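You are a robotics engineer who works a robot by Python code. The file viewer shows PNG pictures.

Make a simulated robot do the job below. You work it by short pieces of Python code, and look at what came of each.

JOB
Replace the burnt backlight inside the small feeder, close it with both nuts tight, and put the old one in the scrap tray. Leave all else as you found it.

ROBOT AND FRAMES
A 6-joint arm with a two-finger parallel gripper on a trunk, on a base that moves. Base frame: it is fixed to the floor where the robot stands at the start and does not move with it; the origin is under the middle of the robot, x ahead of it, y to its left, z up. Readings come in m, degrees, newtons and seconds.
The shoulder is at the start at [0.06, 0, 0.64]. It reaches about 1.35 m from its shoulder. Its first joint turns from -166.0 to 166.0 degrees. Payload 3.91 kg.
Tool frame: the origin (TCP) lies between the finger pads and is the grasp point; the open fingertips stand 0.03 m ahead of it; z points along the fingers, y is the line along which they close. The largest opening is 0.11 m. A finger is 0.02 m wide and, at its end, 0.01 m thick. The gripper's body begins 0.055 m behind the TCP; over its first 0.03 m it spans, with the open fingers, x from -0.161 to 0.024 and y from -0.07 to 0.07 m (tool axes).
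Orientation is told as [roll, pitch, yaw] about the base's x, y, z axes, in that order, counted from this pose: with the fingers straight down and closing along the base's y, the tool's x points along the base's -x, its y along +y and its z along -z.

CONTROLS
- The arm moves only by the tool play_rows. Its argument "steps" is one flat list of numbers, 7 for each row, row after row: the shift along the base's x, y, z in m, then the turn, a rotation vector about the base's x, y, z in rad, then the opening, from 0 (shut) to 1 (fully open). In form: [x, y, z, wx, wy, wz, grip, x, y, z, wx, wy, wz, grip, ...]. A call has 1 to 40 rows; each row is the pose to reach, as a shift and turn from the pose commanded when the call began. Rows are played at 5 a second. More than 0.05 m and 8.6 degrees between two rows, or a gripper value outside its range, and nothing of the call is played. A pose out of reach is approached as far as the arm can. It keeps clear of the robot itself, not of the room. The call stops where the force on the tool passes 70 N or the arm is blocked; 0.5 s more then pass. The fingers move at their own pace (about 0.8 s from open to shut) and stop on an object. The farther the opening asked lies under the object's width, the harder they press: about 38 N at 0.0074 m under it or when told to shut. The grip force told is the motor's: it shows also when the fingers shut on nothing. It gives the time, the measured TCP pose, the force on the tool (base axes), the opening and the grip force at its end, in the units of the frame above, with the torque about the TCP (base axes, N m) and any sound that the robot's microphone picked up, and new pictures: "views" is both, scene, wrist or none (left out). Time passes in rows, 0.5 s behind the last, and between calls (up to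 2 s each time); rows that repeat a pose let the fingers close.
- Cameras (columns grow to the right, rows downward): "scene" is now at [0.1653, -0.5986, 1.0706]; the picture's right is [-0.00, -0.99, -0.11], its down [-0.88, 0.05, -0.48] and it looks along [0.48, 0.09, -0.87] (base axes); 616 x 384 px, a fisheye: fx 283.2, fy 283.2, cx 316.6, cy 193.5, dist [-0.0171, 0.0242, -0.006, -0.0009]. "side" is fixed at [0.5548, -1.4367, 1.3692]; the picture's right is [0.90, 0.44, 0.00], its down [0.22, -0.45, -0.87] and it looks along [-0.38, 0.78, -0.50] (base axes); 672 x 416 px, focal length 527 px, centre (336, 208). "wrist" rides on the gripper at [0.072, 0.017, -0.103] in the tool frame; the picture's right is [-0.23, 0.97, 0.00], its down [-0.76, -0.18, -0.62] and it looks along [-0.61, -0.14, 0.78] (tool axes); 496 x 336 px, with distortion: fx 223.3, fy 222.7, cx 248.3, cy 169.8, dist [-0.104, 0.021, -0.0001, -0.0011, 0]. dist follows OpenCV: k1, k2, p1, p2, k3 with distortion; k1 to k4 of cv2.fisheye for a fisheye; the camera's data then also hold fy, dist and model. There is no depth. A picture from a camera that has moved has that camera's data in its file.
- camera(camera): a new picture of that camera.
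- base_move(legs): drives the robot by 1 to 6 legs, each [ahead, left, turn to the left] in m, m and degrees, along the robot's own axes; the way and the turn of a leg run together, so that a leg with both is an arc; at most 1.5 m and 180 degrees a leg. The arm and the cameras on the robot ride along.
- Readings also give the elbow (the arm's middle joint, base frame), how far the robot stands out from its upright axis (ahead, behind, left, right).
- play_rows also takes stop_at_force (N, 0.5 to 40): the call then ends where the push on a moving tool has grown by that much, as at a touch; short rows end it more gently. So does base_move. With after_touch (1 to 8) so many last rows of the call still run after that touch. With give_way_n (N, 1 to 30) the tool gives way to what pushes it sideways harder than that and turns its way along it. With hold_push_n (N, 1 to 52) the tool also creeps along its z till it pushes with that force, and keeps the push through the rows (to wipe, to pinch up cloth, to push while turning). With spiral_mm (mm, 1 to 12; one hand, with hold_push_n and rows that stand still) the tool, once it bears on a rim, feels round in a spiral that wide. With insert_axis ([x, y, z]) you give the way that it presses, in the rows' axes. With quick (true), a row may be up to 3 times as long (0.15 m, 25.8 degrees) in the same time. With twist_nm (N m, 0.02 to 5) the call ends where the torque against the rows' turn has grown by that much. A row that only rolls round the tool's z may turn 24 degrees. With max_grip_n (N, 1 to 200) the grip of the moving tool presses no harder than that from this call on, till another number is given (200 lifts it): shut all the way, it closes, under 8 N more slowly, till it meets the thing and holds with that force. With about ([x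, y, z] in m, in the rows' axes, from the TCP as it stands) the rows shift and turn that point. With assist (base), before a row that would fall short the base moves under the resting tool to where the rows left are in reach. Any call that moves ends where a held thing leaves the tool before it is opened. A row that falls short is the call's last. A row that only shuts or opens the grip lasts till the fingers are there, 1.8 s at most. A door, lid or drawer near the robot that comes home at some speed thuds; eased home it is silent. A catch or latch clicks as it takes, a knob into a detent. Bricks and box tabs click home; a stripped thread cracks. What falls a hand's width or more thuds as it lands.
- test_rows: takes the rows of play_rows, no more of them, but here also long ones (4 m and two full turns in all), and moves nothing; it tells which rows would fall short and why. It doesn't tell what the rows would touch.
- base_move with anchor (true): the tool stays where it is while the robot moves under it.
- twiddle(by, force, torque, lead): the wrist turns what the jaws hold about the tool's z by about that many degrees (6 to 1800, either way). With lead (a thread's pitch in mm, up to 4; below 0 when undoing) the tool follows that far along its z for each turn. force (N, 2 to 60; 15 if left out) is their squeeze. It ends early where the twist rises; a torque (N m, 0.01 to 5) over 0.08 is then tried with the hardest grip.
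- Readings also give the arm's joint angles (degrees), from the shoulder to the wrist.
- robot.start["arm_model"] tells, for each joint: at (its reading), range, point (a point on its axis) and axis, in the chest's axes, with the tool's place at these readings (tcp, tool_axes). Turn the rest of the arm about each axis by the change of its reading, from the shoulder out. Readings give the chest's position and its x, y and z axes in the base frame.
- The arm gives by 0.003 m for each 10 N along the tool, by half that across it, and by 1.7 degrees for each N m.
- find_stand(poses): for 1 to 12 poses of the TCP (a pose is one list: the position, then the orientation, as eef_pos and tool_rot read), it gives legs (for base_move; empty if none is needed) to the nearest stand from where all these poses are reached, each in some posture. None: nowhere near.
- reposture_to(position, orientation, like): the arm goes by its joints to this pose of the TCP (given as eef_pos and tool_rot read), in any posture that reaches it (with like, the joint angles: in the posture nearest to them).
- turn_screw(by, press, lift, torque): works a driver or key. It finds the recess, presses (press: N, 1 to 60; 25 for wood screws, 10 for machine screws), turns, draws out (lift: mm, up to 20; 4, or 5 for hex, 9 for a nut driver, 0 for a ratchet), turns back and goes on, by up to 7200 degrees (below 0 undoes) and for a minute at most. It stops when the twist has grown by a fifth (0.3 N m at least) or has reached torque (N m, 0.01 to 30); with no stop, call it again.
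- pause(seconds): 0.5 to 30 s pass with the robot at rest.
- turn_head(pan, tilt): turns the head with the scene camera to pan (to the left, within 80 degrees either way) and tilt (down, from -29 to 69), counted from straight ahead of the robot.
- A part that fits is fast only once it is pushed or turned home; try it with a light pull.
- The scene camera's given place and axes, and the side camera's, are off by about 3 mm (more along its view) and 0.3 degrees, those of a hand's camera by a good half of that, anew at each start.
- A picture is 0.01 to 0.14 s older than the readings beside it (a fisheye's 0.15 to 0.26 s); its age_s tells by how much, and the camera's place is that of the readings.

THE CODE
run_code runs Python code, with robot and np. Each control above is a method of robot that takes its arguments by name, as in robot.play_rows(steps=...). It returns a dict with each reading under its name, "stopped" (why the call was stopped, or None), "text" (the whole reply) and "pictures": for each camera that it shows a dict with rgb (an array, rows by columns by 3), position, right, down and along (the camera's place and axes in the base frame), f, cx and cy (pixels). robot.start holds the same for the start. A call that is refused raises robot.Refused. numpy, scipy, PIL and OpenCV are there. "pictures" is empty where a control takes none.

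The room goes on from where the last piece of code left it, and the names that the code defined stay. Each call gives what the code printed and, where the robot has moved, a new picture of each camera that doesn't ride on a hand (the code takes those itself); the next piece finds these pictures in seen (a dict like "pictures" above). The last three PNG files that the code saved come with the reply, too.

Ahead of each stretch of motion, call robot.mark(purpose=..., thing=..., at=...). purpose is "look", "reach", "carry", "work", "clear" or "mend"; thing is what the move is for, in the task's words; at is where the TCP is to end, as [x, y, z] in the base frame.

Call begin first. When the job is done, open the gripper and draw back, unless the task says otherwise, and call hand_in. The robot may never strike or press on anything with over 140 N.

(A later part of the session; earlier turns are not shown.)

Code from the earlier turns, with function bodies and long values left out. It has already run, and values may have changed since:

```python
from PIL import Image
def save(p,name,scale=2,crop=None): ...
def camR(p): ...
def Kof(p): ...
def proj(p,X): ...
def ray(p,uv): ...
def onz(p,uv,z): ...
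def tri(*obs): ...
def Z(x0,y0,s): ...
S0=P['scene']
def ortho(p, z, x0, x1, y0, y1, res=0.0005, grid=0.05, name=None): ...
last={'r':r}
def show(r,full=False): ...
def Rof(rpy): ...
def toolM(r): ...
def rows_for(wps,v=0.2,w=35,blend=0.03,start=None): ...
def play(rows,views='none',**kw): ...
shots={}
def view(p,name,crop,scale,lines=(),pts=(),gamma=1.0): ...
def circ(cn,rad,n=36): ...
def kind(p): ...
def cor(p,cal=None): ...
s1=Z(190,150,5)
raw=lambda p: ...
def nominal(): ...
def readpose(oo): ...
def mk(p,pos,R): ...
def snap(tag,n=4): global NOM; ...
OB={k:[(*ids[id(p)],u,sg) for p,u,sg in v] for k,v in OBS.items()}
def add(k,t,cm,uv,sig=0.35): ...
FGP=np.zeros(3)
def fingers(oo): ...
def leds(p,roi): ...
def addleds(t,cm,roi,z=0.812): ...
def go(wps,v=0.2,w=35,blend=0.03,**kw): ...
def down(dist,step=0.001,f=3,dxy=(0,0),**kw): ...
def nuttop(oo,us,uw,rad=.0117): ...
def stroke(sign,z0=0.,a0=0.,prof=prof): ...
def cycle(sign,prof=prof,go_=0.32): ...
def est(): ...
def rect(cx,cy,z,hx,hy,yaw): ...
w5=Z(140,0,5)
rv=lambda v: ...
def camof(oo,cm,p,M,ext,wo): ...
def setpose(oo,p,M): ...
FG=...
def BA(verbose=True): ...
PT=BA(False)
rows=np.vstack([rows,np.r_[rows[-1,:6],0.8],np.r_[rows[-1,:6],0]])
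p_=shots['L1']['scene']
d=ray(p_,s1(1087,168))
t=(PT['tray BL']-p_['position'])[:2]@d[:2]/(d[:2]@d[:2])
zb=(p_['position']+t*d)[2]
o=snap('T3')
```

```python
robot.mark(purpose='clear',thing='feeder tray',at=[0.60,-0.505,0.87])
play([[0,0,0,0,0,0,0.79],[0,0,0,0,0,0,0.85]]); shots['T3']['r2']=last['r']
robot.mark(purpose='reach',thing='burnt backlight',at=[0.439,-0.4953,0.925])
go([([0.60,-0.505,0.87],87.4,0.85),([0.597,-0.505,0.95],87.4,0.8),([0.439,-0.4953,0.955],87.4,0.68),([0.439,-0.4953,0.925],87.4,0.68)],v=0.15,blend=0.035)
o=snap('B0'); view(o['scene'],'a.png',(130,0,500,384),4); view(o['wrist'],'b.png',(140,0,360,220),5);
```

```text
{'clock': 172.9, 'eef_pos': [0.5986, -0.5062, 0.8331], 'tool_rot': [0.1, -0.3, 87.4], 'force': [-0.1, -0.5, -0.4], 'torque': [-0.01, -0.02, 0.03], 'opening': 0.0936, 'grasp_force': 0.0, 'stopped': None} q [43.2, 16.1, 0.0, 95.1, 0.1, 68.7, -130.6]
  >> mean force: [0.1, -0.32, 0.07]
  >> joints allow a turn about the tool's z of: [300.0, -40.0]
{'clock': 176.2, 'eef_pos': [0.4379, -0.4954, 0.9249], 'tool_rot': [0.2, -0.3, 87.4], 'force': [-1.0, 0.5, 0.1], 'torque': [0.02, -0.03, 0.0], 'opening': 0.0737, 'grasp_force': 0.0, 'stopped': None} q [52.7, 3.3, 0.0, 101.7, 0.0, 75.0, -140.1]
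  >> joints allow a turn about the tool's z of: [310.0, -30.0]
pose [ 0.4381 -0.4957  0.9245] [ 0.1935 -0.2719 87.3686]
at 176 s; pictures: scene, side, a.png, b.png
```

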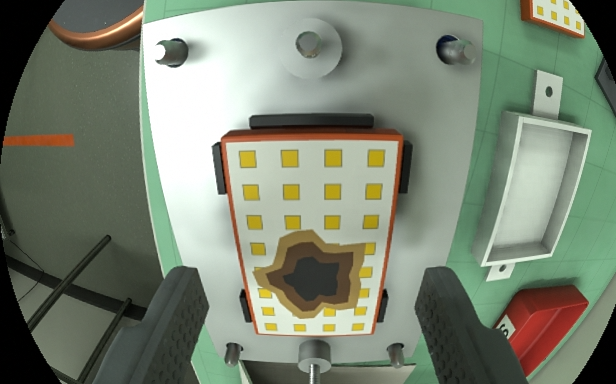

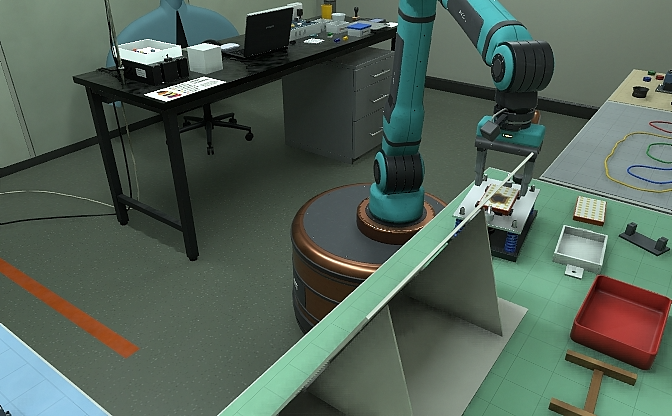

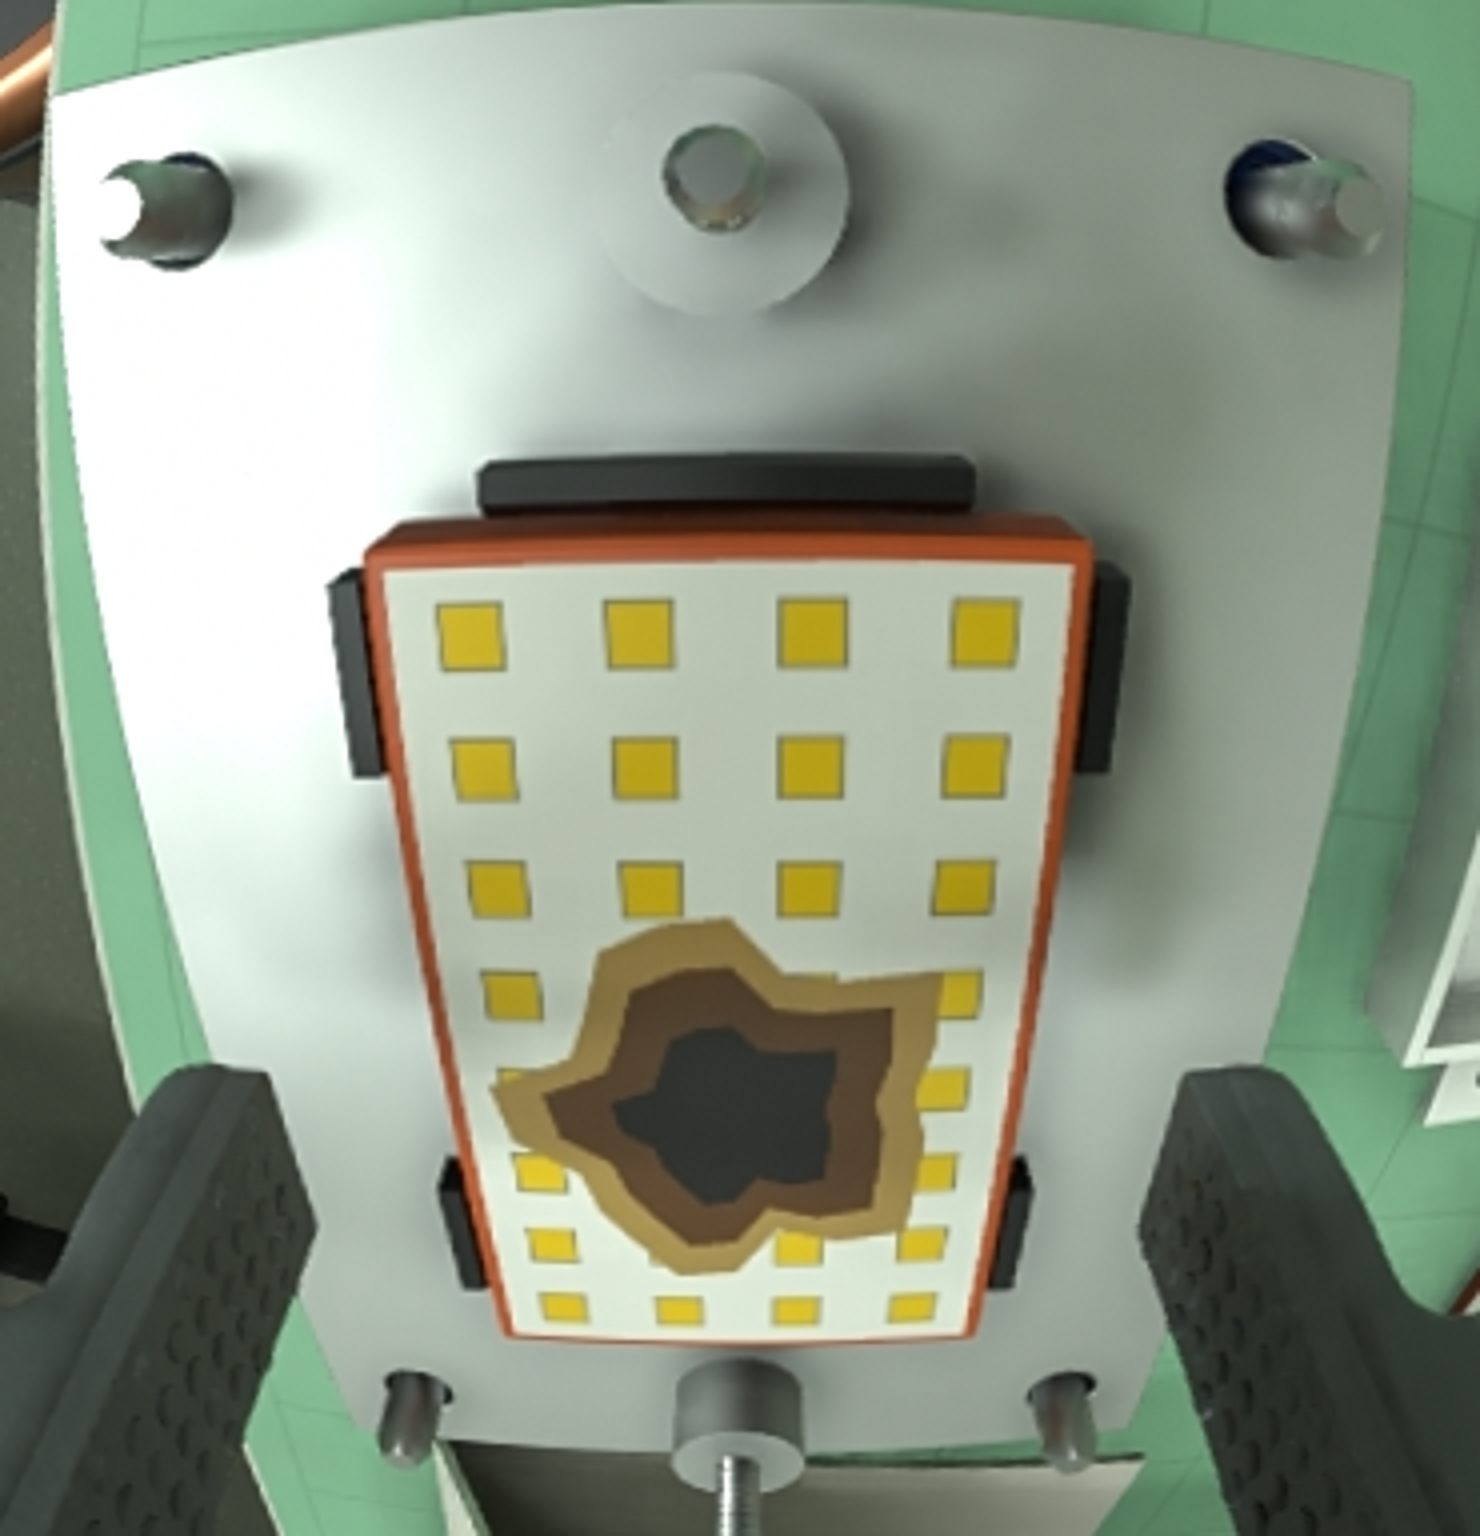

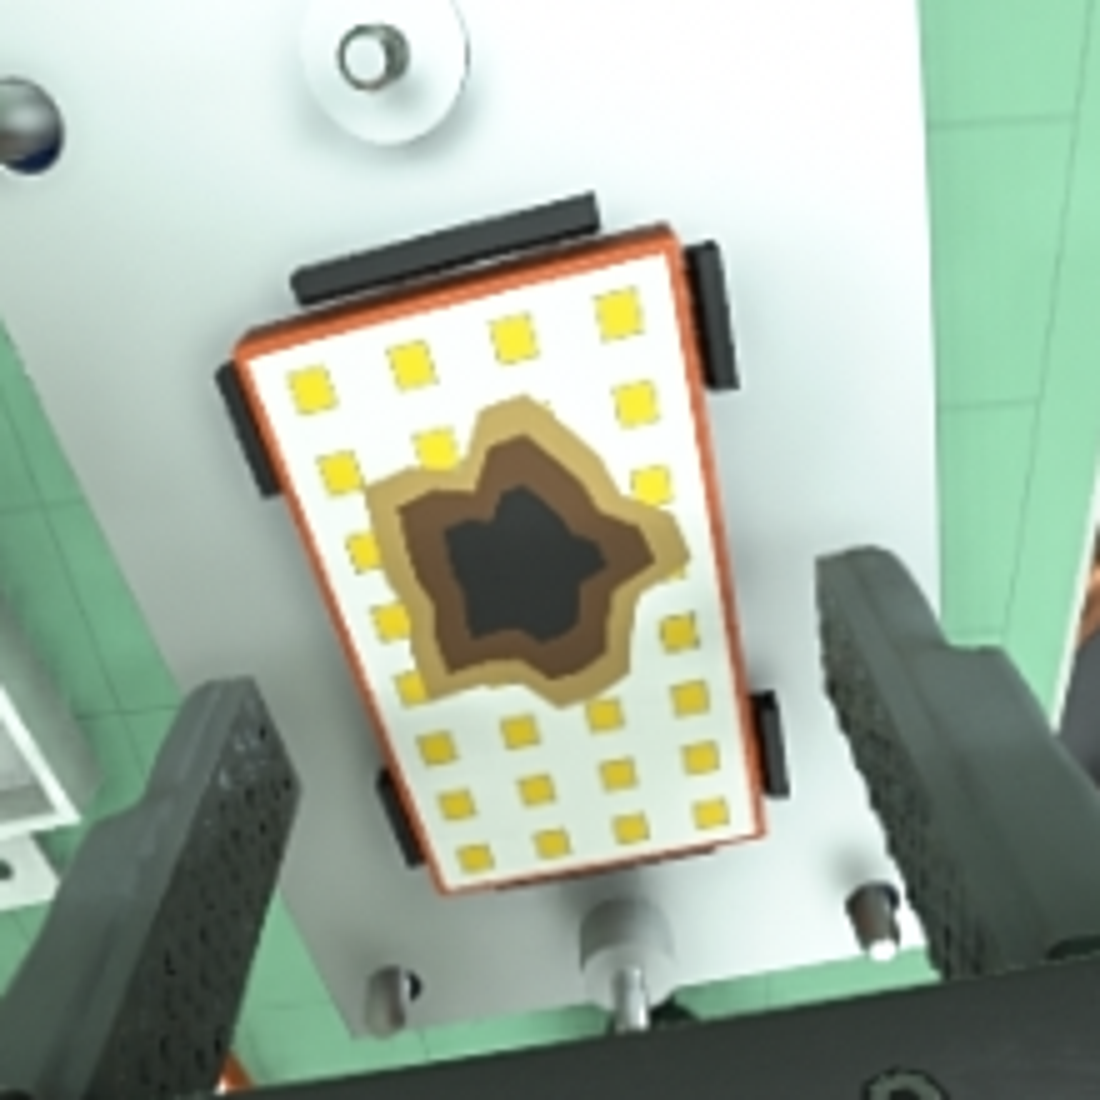

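```python
s7=Z(130,0,4)
for k,us,uw in [('FL',(471,637),(711,813)),('BL',(985,632),(475,858)),('FR',(564,1307),(618,313)),('BR',(911,1307),(312,390))]:
    add('old '+k,'B0','scene',s7(*us),.25);add('old '+k,'B0','wrist',w5(*uw),.25)
for k,us,uw in [('FL',(327,586),(789,794)),('BL',(1132,577),(405,865)),('FR',(462,1290),(718,241)),('BR',(1014,1290),(215,372)),('FR2',(437,1187),(739,388)),('FL2',(353,778),(776,693))]:
    add('blk '+k,'B0','scene',s7(*us),.6);add('blk '+k,'B0','wrist',w5(*uw),.6)
add('studL','B0','scene',s7(711,168));add('studR','B0','wrist',w5(365,57));add('pin FL','B0','scene',s7(118,207));add('pin BL','B0','scene',s7(1359,208));add('pin FL','B0','wrist',w5(883,950));add('pin FR','B0','scene',s7(402,1462),.6);add('pin BR','B0','scene',s7(1072,1464),.6)
add('plateT FL','B0','scene',s7(49,98));add('plateT BL','B0','scene',s7(1411,82))
FG+=[('B0','scene',(-1,-1),s7(1181,1077)),('B0','scene',(1,-1),s7(1138,1228)),('B0','scene',(1,1),s7(318,1228)),('B0','scene',(-1,1),s7(268,1074)),('B0','wrist',(1,-1),w5(250,676)),('B0','wrist',(-1,-1),w5(301,788)),('B0','wrist',(1,1),w5(815,559))]
PT=BA(False)
for k in PT:
    if k.startswith(('T0','stud','pin','led','plateT','old','blk')): print(k,PT[k],[np.round(proj(shots[t][cm],PT[k])[0]-u,1).tolist() for t,cm,u,_ in OB[k] if t!='S0'])
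T=np.array([PT['old '+k] for k in('FL','BL','FR','BR')]); tc=T.mean(0); dv=T[0]+T[1]-T[2]-T[3]
o=shots['B0']; print(tc,tc-o['p'],np.degrees(np.arctan2(dv[1],dv[0])),est())
T=np.array([PT['blk '+k] for k in('FL','BL','FR','BR')]); dv=T[0]+T[1]-T[2]-T[3]; print('nest',T.mean(0),np.degrees(np.arctan2(dv[1],dv[0])))
print([np.round(proj(shots[t][cm],shots[t]['M']@[sx*(.01+FGP[0]),sy*(shots[t]['r']['opening']/2+FGP[1]),.03+FGP[2]]+shots[t]['p'])[0]-u,1).tolist() for t,cm,(sx,sy),u in FG])
```

```text
rms 0.9591678758279295 [[ 0.001   0.0013  0.0003  0.0012  0.0018  0.0011]
 [ 0.0008 -0.001  -0.0002  0.0014  0.0014  0.0009]
 [-0.0002 -0.0004 -0.0001  0.0004 -0.0004 -0.0001]
 [ 0.0016  0.0005  0.0002 -0.0003  0.0007  0.0004]] fing [-0.0004  0.001  -0.0006] woff [ 0.001  -0.      0.0002 -0.0004] {'B0': array([ 0.0002,  0.0006, -0.0005]), 'L0': array([0.0004, 0.0004, 0.0002]), 'L1': array([-0.0008,  0.0013,  0.0006]), 'L4': array([ 0.0001,  0.0009, -0.0007]), 'R0': array([-0.0006, -0.0001,  0.0012]), 'R3': array([-0.    ,  0.0001, -0.0006]), 'T0': array([0.0003, 0.0012, 0.0014])}
pin BL [ 0.491  -0.4192  0.8795] [[0.0, 0.5], [0.2, 0.1], [0.2, -0.5], [0.0, -0.2], [1.4, 0.5], [-0.1, -0.2]]
pin BR [ 0.4833 -0.5764  0.8791] [[0.2, 0.6], [0.0, 0.5], [0.1, -0.0], [-0.0, -0.1], [0.3, -0.2]]
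pin FL [ 0.3949 -0.4144  0.8794] [[-0.1, -0.3], [-0.7, 0.3], [0.4, 0.0], [-0.2, -0.0], [0.3, 0.9], [0.1, -0.7], [0.0, -0.4], [0.2, 0.1], [0.5, 0.4]]
led07 [ 0.5896 -0.2943  0.8089] [[0.0, -0.2], [-0.2, -0.3]]
led37 [ 0.631  -0.2945  0.809 ] [[-0.0, -0.2], [-0.4, -0.2]]
led03 [ 0.588  -0.3416  0.8104] [[0.0, -0.0], [-0.0, -0.1], [0.1, -0.0]]
led33 [ 0.6294 -0.3418  0.8102] [[-0.0, -0.1], [-0.1, -0.1], [0.1, 0.0]]
led00 [ 0.5875 -0.3767  0.8109] [[-0.0, 0.0], [-0.0, -0.1], [0.3, -0.0]]
led30 [ 0.6287 -0.3768  0.8107] [[-0.1, -0.0], [-0.1, -0.0], [0.1, 0.0]]
T0 FL [ 0.4024 -0.4374  0.9007] [[-0.1, -0.0], [-0.2, -0.2]]
T0 BL [ 0.4805 -0.4413  0.899 ] [[0.2, -0.0], [1.4, -1.4]]
T0 FR [ 0.3965 -0.547   0.8996] [[-0.2, -0.0], [-0.3, -0.0]]
T0 BR [ 0.4764 -0.5514  0.8986] [[0.3, 0.0], [0.4, -0.1]]
studR [ 0.4353 -0.569   0.8947] [[0.2, -0.1], [0.3, -0.2], [-0.1, 0.1]]
pin FR [ 0.3871 -0.5713  0.8796] [[-0.1, -0.1], [-0.4, -0.2], [0.6, 0.0], [0.8, 0.5], [0.2, -0.4]]
studL [ 0.4417 -0.4201  0.896 ] [[-0.1, -0.0], [0.4, -0.4], [0.1, -0.0]]
plateT FL [ 0.3815 -0.4005  0.8682] [[-0.2, -0.0], [-0.1, 0.3], [0.2, 0.1]]
plateT BL [ 0.5055 -0.4047  0.8645] [[1.4, -0.3], [0.4, -1.4], [-0.4, 0.2]]
old FL [ 0.42   -0.4531  0.8773] [[0.1, 0.0], [0.4, 0.0]]
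old BL [ 0.461  -0.4547  0.8771] [[0.1, 0.0], [0.2, -0.0]]
old FR [ 0.4168 -0.5341  0.8778] [[0.1, 0.0], [0.1, 0.0]]
old BR [ 0.4575 -0.5358  0.8776] [[-0.1, -0.0], [-0.1, 0.0]]
blk FL [ 0.4064 -0.4491  0.8726] [[0.1, 0.1], [0.6, 0.7]]
blk BL [ 0.4753 -0.4519  0.8711] [[0.1, 0.1], [0.4, 0.1]]
blk FR [ 0.4024 -0.5381  0.8725] [[0.2, 0.1], [0.3, 0.1]]
blk BR [ 0.4709 -0.5406  0.8725] [[-0.8, 0.0], [-0.7, 0.4]]
blk FR2 [ 0.4033 -0.5191  0.8724] [[-0.0, 0.1], [0.1, 0.1]]
blk FL2 [ 0.4047 -0.4682  0.8705] [[0.2, 0.1], [1.6, 0.6]]
[ 0.4388 -0.4944  0.8775] [ 0.0005  0.0007 -0.0465] 87.60589278910412 {'eef_pos': array([ 0.4383, -0.4952,  0.924 ]), 'tool_rot': array([ 0.2002, -0.258 , 87.3859])}
nest [ 0.4387 -0.4949  0.8722] 87.30418298415543
[[0.0, 0.3], [0.1, -0.6], [-0.1, 0.8], [-0.0, -0.3], [-0.2, -0.2], [0.1, 0.5], [-0.3, -0.3], [-0.3, 0.4], [0.1, -0.7], [0.0, -0.4], [-0.2, -0.1], [-0.8, -0.3], [-0.2, 0.7], [-0.3, 1.3], [0.4, 0.1], [0.0, 0.1], [-0.3, -0.0], [-0.4, -0.1], [0.2, 0.6], [-0.5, -0.1], [-0.4, -1.3], [-0.1, 0.1], [0.4, -1.2], [0.7, -0.4], [-0.3, 1.2], [0.1, 0.4], [-0.2, -0.2], [0.3, 0.1], [0.1, 0.2], [-0.3, -0.4]]
at 176 s; pictures: none, as the robot has not moved
```

```python
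from scipy.optimize import least_squares as _ls
def least_squares(f,x0,**kw):
    if 'loss' in kw:
        x=np.array(x0,float)
        for it in range(4):
            r0=f(x); J=np.array([(f(x+1e-6*e)-r0)/1e-6 for e in np.eye(len(x))]).T
            w=np.ones_like(r0); 
            for j in range(8):
                dx=np.linalg.lstsq(J*w[:,None],-r0*w,rcond=None)[0]; w=(1+((r0+J@dx)/1.5)**2)**-0.25
            x=x+dx
            if np.abs(dx).max()<2e-5: break
        class S: pass
        S.x=x;S.fun=f(x); return S
    return _ls(f,x0,**kw)
PT=BA(False)
def rep(pre):
    for k in PT:
        if k.startswith(pre): print(k,PT[k],[np.round(proj(shots[t][cm],PT[k])[0]-u,1).tolist() for t,cm,u,_ in OB[k] if t!='S0'])
rep(('T0','stud','pin','led','plateT','old','blk'))
T=np.array([PT['old '+k] for k in('FL','BL','FR','BR')]); tc=T.mean(0); dv=T[0]+T[1]-T[2]-T[3]
o=shots['B0']; print(tc,tc-o['p'],np.degrees(np.arctan2(dv[1],dv[0])),est())
T=np.array([PT['blk '+k] for k in('FL','BL','FR','BR')]); dv=T[0]+T[1]-T[2]-T[3]; print('nest',T.mean(0),np.degrees(np.arctan2(dv[1],dv[0])))
print([np.round(proj(shots[t][cm],shots[t]['M']@[sx*(.01+FGP[0]),sy*(shots[t]['r']['opening']/2+FGP[1]),.03+FGP[2]]+shots[t]['p'])[0]-u,1).tolist() for t,cm,(sx,sy),u in FG])
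```

```text
rms 0.7325475132644332 [[ 0.0013  0.0019  0.0015  0.0063  0.0005  0.0029]
 [ 0.0005 -0.0016  0.0012  0.0008  0.003  -0.001 ]
 [ 0.0006 -0.0003 -0.0003 -0.0001 -0.0021 -0.0006]
 [ 0.0016  0.0015 -0.0003  0.0007  0.0038  0.0013]] fing [-0.0004  0.0008 -0.0001] woff [ 0.0009  0.0003 -0.0033 -0.0019] {'B0': array([ 0.0003, -0.0001, -0.0007]), 'L0': array([ 0.0003, -0.0007, -0.0001]), 'L1': array([-0.0008,  0.0001,  0.0005]), 'L4': array([ 0.    ,  0.0001, -0.0006]), 'R0': array([-0.0005, -0.0001,  0.0013]), 'R3': array([ 0.0001,  0.0001, -0.0008]), 'T0': array([0.0003, 0.0005, 0.0014])}
pin BL [ 0.491  -0.4205  0.8789] [[-0.1, 0.2], [-0.1, 0.2], [-0.1, -0.3], [-0.0, -0.1], [0.7, 0.3], [-0.2, -0.2]]
pin BR [ 0.4832 -0.5765  0.8788] [[0.1, 0.0], [-0.1, 0.3], [0.2, -0.1], [-0.1, -0.0], [0.7, 0.1]]
pin FL [ 0.3951 -0.4155  0.8785] [[-0.2, -0.0], [-0.5, 0.2], [0.3, 0.1], [0.1, -0.1], [0.1, 0.3], [-0.1, -1.1], [0.0, -0.3], [-0.0, 0.2], [0.3, 0.3]]
led07 [ 0.5865 -0.2972  0.8119] [[-0.0, 0.0], [-0.0, 0.0]]
led37 [ 0.6267 -0.2976  0.8122] [[-0.0, 0.0], [-0.0, 0.0]]
led03 [ 0.5859 -0.3434  0.812 ] [[-0.1, 0.0], [-0.0, 0.0], [0.1, 0.1]]
led33 [ 0.6264 -0.3436  0.8122] [[-0.0, 0.0], [0.0, -0.0], [0.0, 0.0]]
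led00 [ 0.5857 -0.3779  0.8122] [[-0.0, 0.1], [-0.0, -0.1], [0.3, -0.0]]
led30 [ 0.6262 -0.3781  0.8122] [[-0.0, 0.0], [-0.0, 0.0], [0.0, -0.0]]
T0 FL [ 0.4027 -0.4385  0.9002] [[-0.1, -0.0], [-0.5, -0.1]]
T0 BL [ 0.4799 -0.4423  0.9002] [[0.2, 0.0], [1.5, -0.3]]
T0 FR [ 0.3968 -0.5475  0.8991] [[-0.1, -0.0], [-0.1, -0.0]]
T0 BR [ 0.4761 -0.5517  0.8984] [[0.4, 0.1], [0.5, -0.2]]
studR [ 0.4355 -0.5692  0.8945] [[0.7, 0.1], [0.3, -0.1], [-0.0, 0.0]]
pin FR [ 0.3875 -0.5714  0.879 ] [[-0.1, -0.1], [-0.4, -0.3], [0.9, -0.0], [1.0, 0.4], [0.3, -0.3]]
studL [ 0.442  -0.4214  0.8961] [[-0.2, 0.0], [0.0, -0.0], [0.2, -0.0]]
plateT FL [ 0.3816 -0.4014  0.8669] [[-0.2, -0.0], [-0.2, -0.1], [0.1, 0.0]]
plateT BL [ 0.5032 -0.4069  0.8677] [[0.2, -0.2], [1.1, -0.2], [-0.1, 0.2]]
old FL [ 0.4203 -0.4541  0.8766] [[0.1, 0.0], [0.2, 0.0]]
old BL [ 0.4611 -0.4557  0.8767] [[-0.0, -0.0], [-0.1, 0.0]]
old FR [ 0.4171 -0.5345  0.8771] [[0.2, 0.0], [0.3, -0.0]]
old BR [ 0.4575 -0.5362  0.8771] [[-0.0, -0.0], [-0.0, 0.0]]
blk FL [ 0.4065 -0.4502  0.8713] [[0.2, 0.0], [0.5, 0.1]]
blk BL [ 0.4753 -0.453   0.8706] [[0.0, 0.0], [0.0, -0.0]]
blk FR [ 0.4028 -0.5385  0.8717] [[0.3, 0.0], [0.4, 0.0]]
blk BR [ 0.4709 -0.541   0.8719] [[-0.5, -0.1], [-0.8, 0.2]]
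blk FR2 [ 0.4037 -0.5197  0.8717] [[0.1, 0.0], [0.1, 0.0]]
blk FL2 [ 0.4049 -0.4692  0.8693] [[0.4, 0.0], [1.4, 0.1]]
[ 0.439  -0.4951  0.8769] [ 0.0006  0.0007 -0.0469] 87.5673288361031 {'eef_pos': array([ 0.4384, -0.4958,  0.9238]), 'tool_rot': array([ 0.2065, -0.2488, 87.4243])}
nest [ 0.4389 -0.4957  0.8714] 87.37737472745052
[[0.1, 0.5], [0.2, -0.2], [-0.3, 0.4], [0.0, -0.3], [0.0, -0.2], [0.2, 0.4], [-0.3, -0.1], [-0.2, 0.5], [0.3, -0.3], [-0.0, -0.4], [0.0, -0.2], [-0.8, -0.2], [-0.3, 0.0], [-0.1, 0.7], [0.0, 0.1], [-0.1, 0.1], [-0.4, -0.1], [-0.2, 0.1], [0.4, 0.8], [-0.5, 0.2], [-0.3, -0.6], [-0.1, 0.0], [0.5, -0.9], [0.5, -1.0], [-0.3, 0.6], [-0.0, 0.3], [-0.4, -0.4], [0.3, -0.0], [0.0, 0.1], [-0.2, -0.2]]
at 176 s; pictures: none, as the robot has not moved
```

```python
robot.mark(purpose='reach',thing='burnt backlight',at=[0.439,-0.4951,0.8988])
rows=rows_for([([0.439,-0.4951,0.8988],87.5,0.62)],v=0.06,start=est())
rows=np.vstack([rows,np.r_[rows[-1,:6],0.6],np.r_[rows[-1,:6],0]])
play(rows,max_grip_n=15)
o=snap('B1'); save(o['scene'],'a.png',2)
robot.mark(purpose='carry',thing='burnt backlight',at=[0.672,-0.708,0.836])
r=play([[0,0,z,0,0,0,0] for z in (0.001,0.003,0.006,0.010,0.014)],stop_at_force=5)
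o=snap('B2'); save(o['scene'],'b.png',2); view(o['side'],'c.png',(440,120,600,280),6);
```

```text
{'clock': 178.6, 'eef_pos': [0.4389, -0.4942, 0.8992], 'tool_rot': [-0.2, 0.1, 87.4], 'force': [0.3, -0.3, 2.4], 'torque': [-0.07, -0.03, 0.0], 'opening': 0.0573, 'grasp_force': 14.1, 'stopped': None} q [52.7, 3.7, 0.0, 103.9, 0.1, 72.1, -140.0]
  >> mean force: [-0.25, 0.16, 0.57]
  >> joints allow a turn about the tool's z of: [310.0, -30.0]
pose [ 0.4391 -0.4948  0.8994] [-0.1101  0.0537 87.3881]
{'clock': 180.0, 'eef_pos': [0.4396, -0.4939, 0.9145], 'tool_rot': [-0.2, 0.1, 87.4], 'force': [-0.1, 0.2, -0.3], 'torque': [0.0, 0.02, 0.0], 'opening': 0.0575, 'grasp_force': 14.6, 'stopped': None} q [52.6, 3.4, 0.0, 102.8, 0.0, 73.5, -139.9]
  >> joints allow a turn about the tool's z of: [310.0, -30.0]
pose [ 0.4396 -0.4944  0.9139] [-0.0964  0.0792 87.3897]
at 180 s; pictures: scene, side, a.png, b.png, c.png
```

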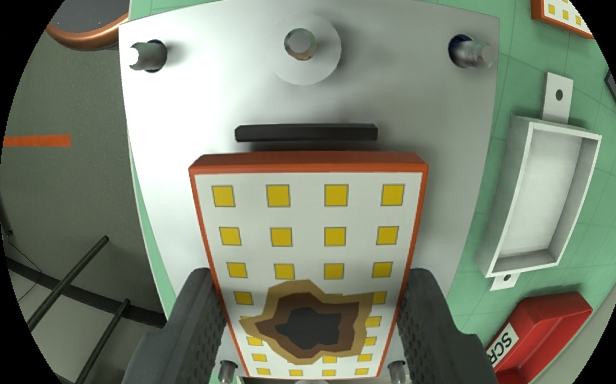

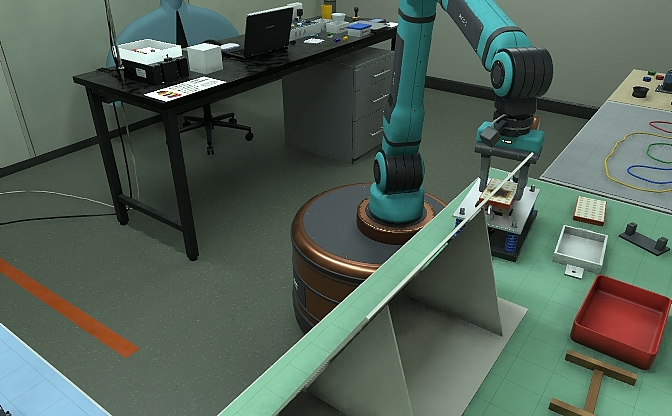

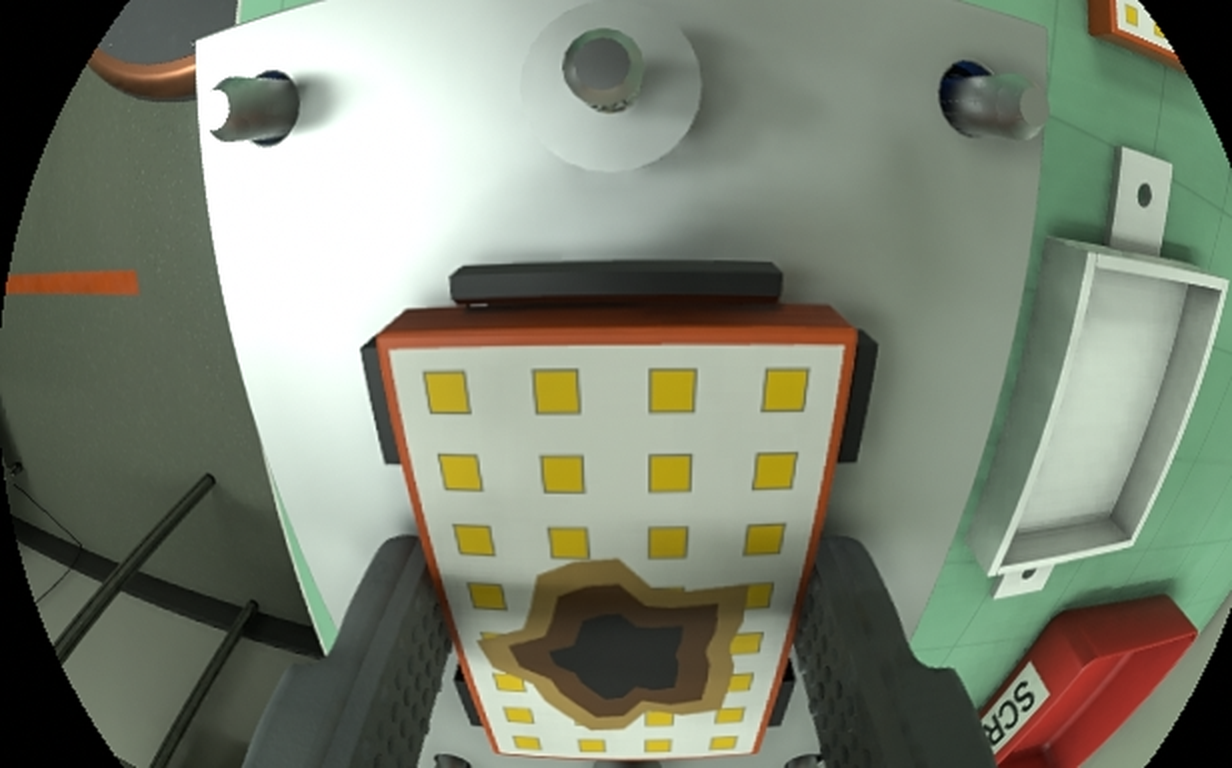

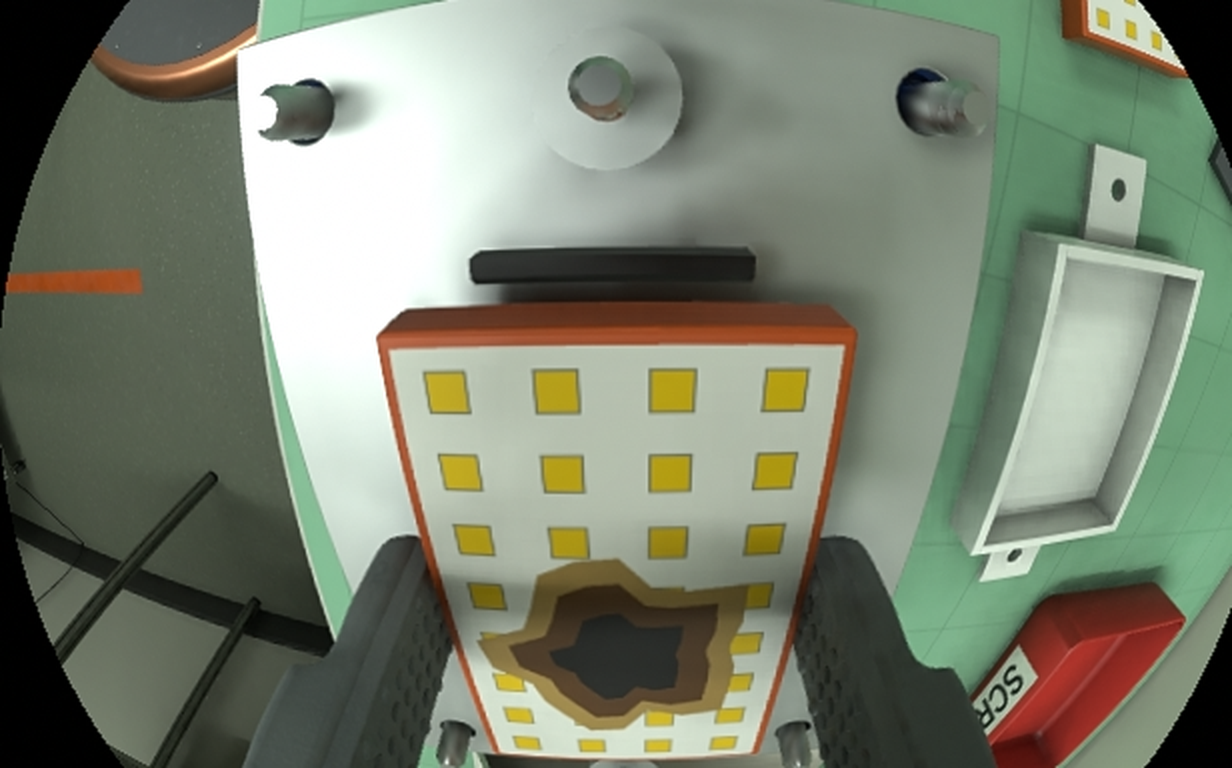

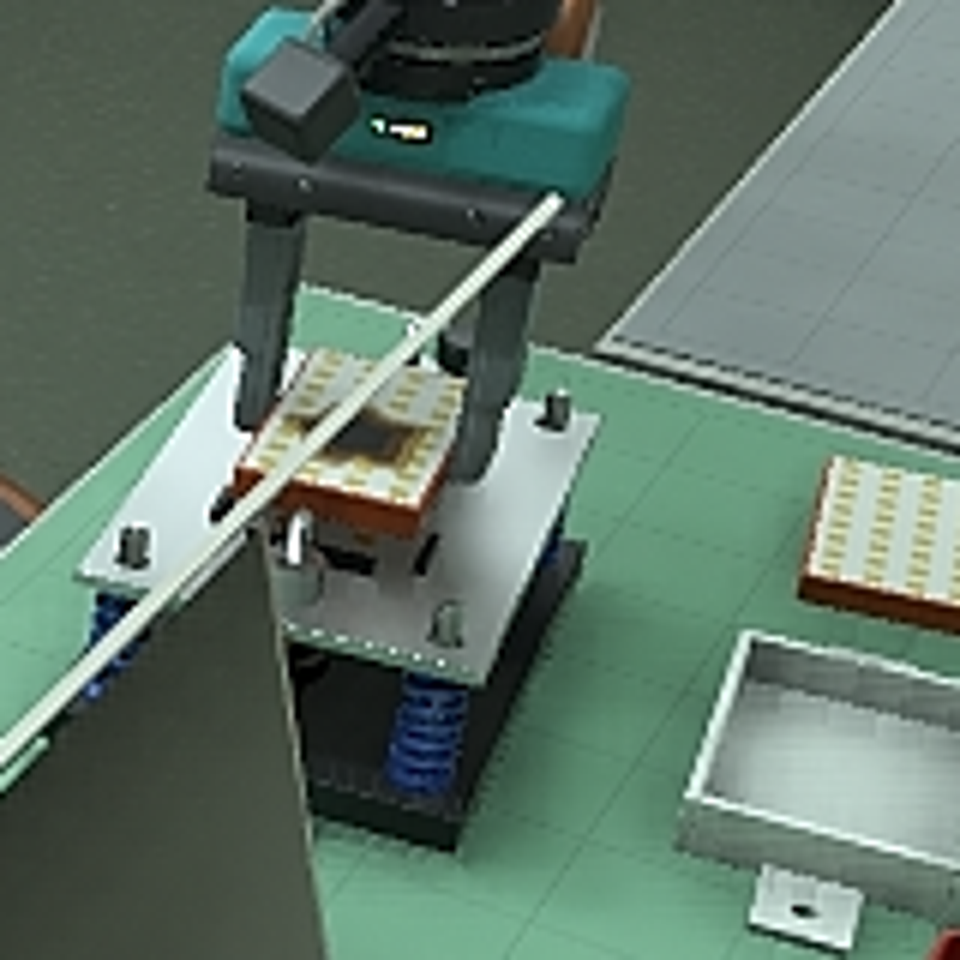

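```python
L=[rect(0.673,-0.704,0.841,.055,.075,-9.5)]
A=view(o['scene'],None,(470,274,616,384),5,L);B=view(shots['L0']['wrist'],None,(0,140,146,250),5,L);C=view(o['side'],None,(526,265,672,375),5,L);D=view(cor(S0),None,(310,0,456,110),5,L)
Image.fromarray(np.vstack([np.hstack([A,B]),np.hstack([C,D])])).save('a.png')
```

```text
at 180 s; pictures: a.png
```

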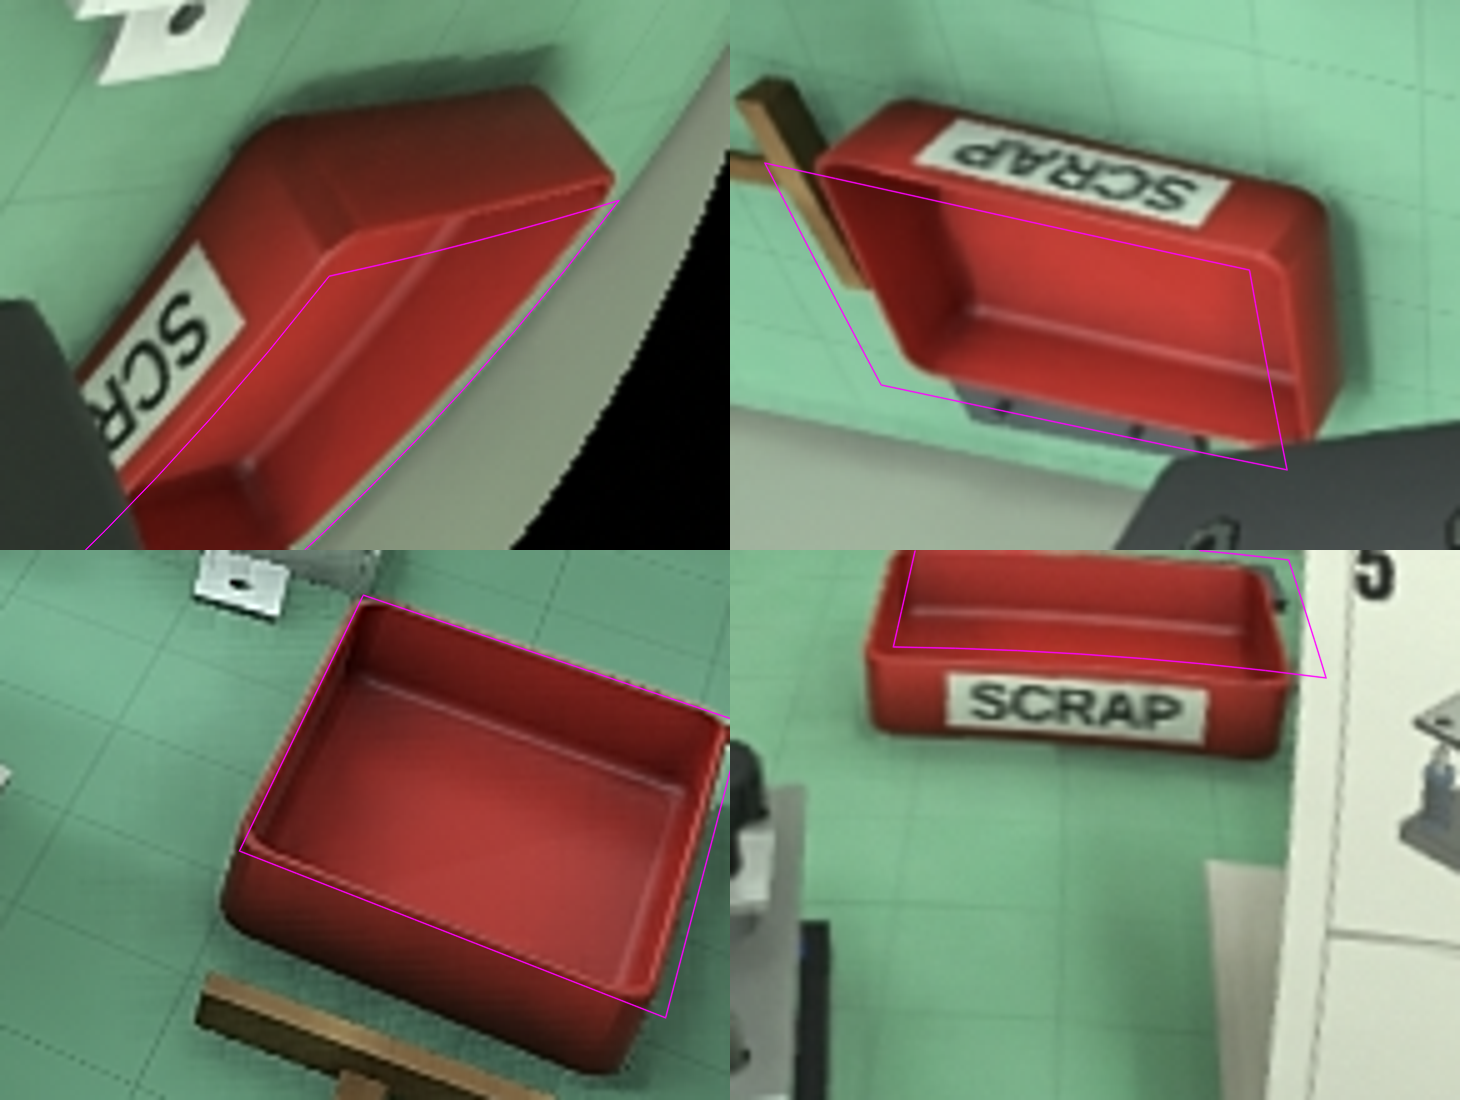

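```python
L=[rect(0.672,-0.691,0.833,.0535,.074,-9.5)]
A=view(o['scene'],None,(470,274,616,384),5,L);B=view(shots['L0']['wrist'],None,(0,140,146,250),5,L);C=view(o['side'],None,(526,265,672,375),5,L);D=view(cor(S0),None,(310,0,456,110),5,L)
Image.fromarray(np.vstack([np.hstack([A,B]),np.hstack([C,D])])).save('a.png')
# finger thickness farther up, from the scene picture
oo=shots['L1']
for uv in [s1(1065,622),s1(1190,940),s1(1285,960)]:
    d=ray(oo['scene'],uv)@oo['M']; c0=(oo['scene']['position']-oo['p'])@oo['M']; print(c0+d*(-0.0096-c0[0])/d[0])
```

```text
[-0.0096 -0.0287  0.0288]
[-0.0096 -0.0293  0.003 ]
[-0.0096 -0.034   0.0008]
at 180 s; pictures: a.png
```

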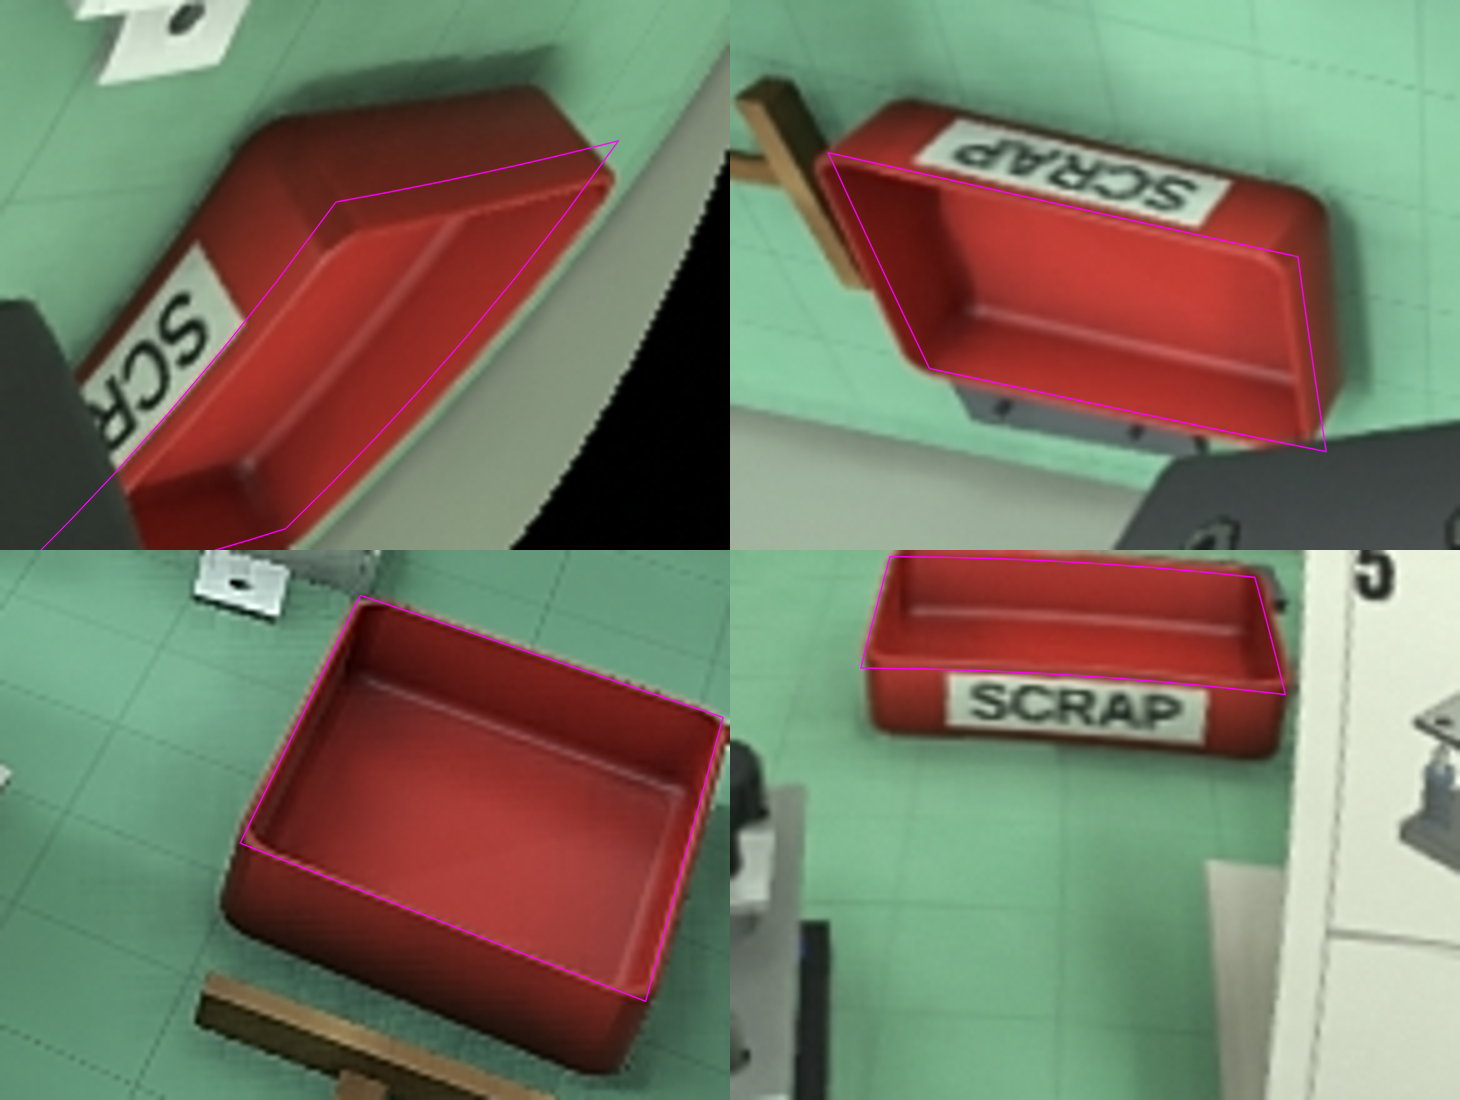

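```python
robot.mark(purpose='carry',thing='burnt backlight',at=[0.6725,-0.694,0.836])
go([([0.440,-0.4945,0.95],87,0),([0.645,-0.545,0.945],84,0),([0.6728,-0.694,0.92],80.5,0),([0.6728,-0.694,0.878],80.5,0)],v=0.16,blend=0.05)
o=snap('S1'); L=[rect(0.6725,-0.696,0.836,.054,.075,-9.5)]
view(o['scene'],'a.png',(0,0,616,384),2,L); view(o['wrist'],'b.png',(0,0,496,336),2,L);
```

```text
{'clock': 183.9, 'eef_pos': [0.672, -0.6943, 0.8778], 'tool_rot': [-0.2, 0.1, 80.8], 'force': [-0.3, -0.5, -0.3], 'torque': [-0.01, -0.05, -0.02], 'opening': 0.0575, 'grasp_force': 13.7, 'stopped': None} q [48.7, 34.0, 0.0, 62.6, 0.2, 82.8, -129.4]
  >> joints allow a turn about the tool's z of: [300.0, -40.0]
pose [ 0.672  -0.6944  0.8771] [-0.2264  0.0574 80.786 ]
at 184 s; pictures: scene, side, a.png, b.png
```

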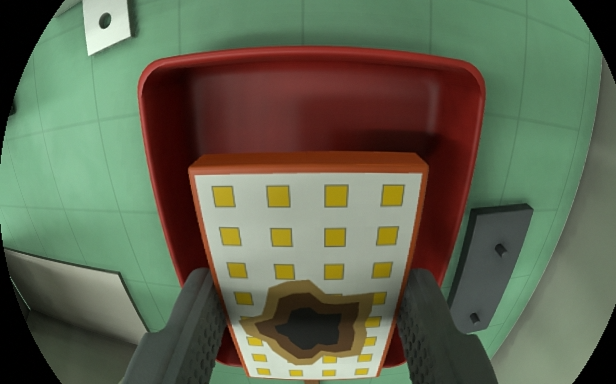

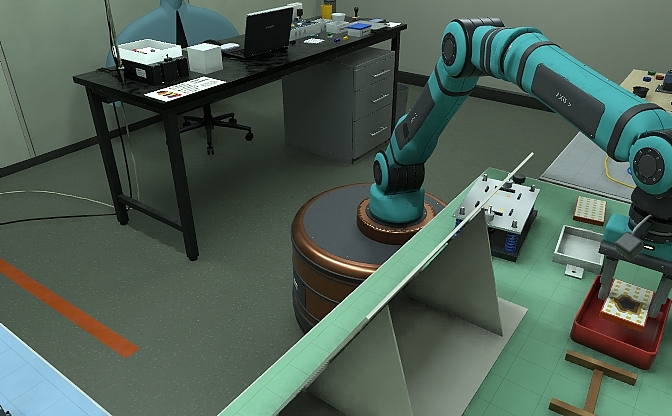

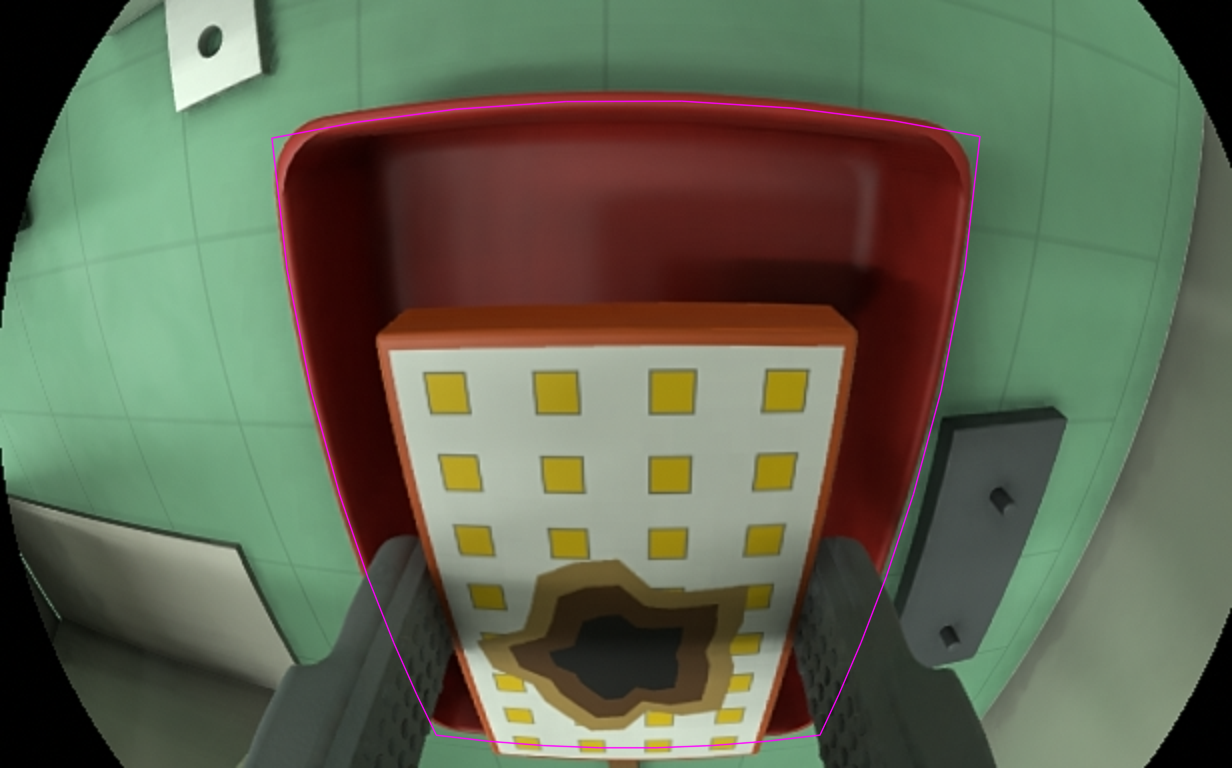

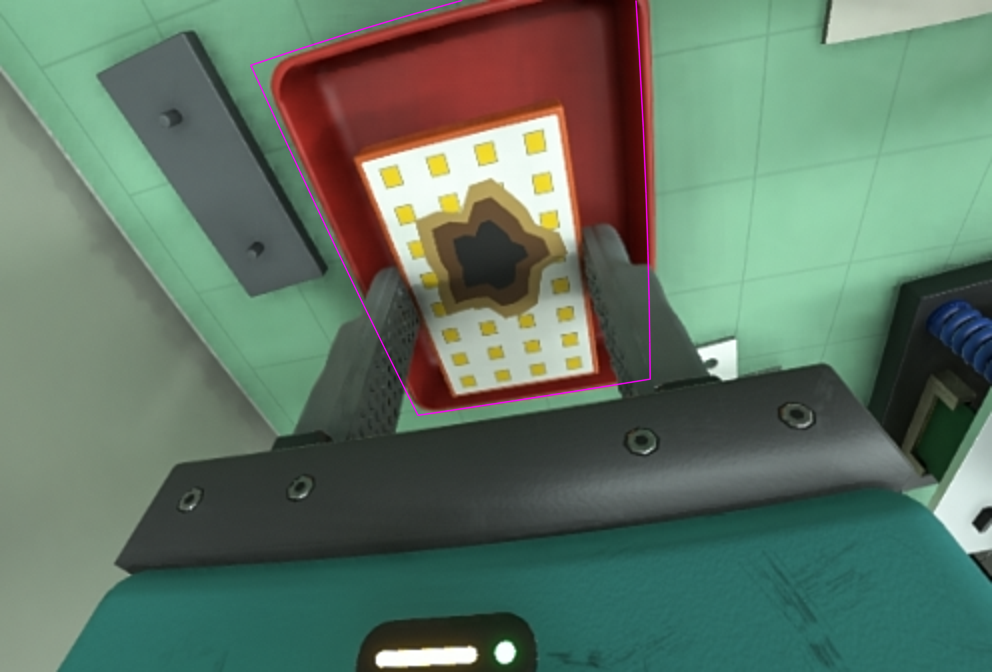

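```python
go([([0.6712,-0.6935,0.842],79.8,0)],v=0.06)
down(0.011,f=2.5)
o=snap('S2'); view(o['wrist'],'b.png',(0,0,496,336),2);
```

```text
{'clock': 185.5, 'eef_pos': [0.6728, -0.6921, 0.842], 'tool_rot': [-0.1, -0.1, 79.8], 'force': [-0.1, 0.6, -0.6], 'torque': [0.02, -0.02, 0.02], 'opening': 0.0575, 'grasp_force': 14.5, 'stopped': None} q [48.7, 34.3, 0.0, 65.9, 0.1, 79.5, -128.5]
  >> joints allow a turn about the tool's z of: [300.0, -40.0]
{'clock': 187.4, 'eef_pos': [0.671, -0.6941, 0.8397], 'tool_rot': [-0.1, 0.0, 79.8], 'force': [-0.3, 0.0, 0.5], 'torque': [0.0, 0.0, 0.05], 'opening': 0.0575, 'grasp_force': 14.0, 'stopped': "stopped in row 7: the force on the tool changed by as much as was asked; the commanded pose now lies on the row's line, as far along as the tool got"} q [48.6, 34.3, 0.0, 66.2, 0.1, 79.1, -128.4]
  >> joints allow a turn about the tool's z of: [300.0, -40.0]
  >> stopped in row 7: the force on the tool changed by as much as was asked; the commanded pose now lies on the row's line, as far along as the tool got
pose [ 0.6711 -0.6937  0.8394] [-0.0626  0.0122 79.8041]
at 187 s; pictures: scene, side, b.png
```

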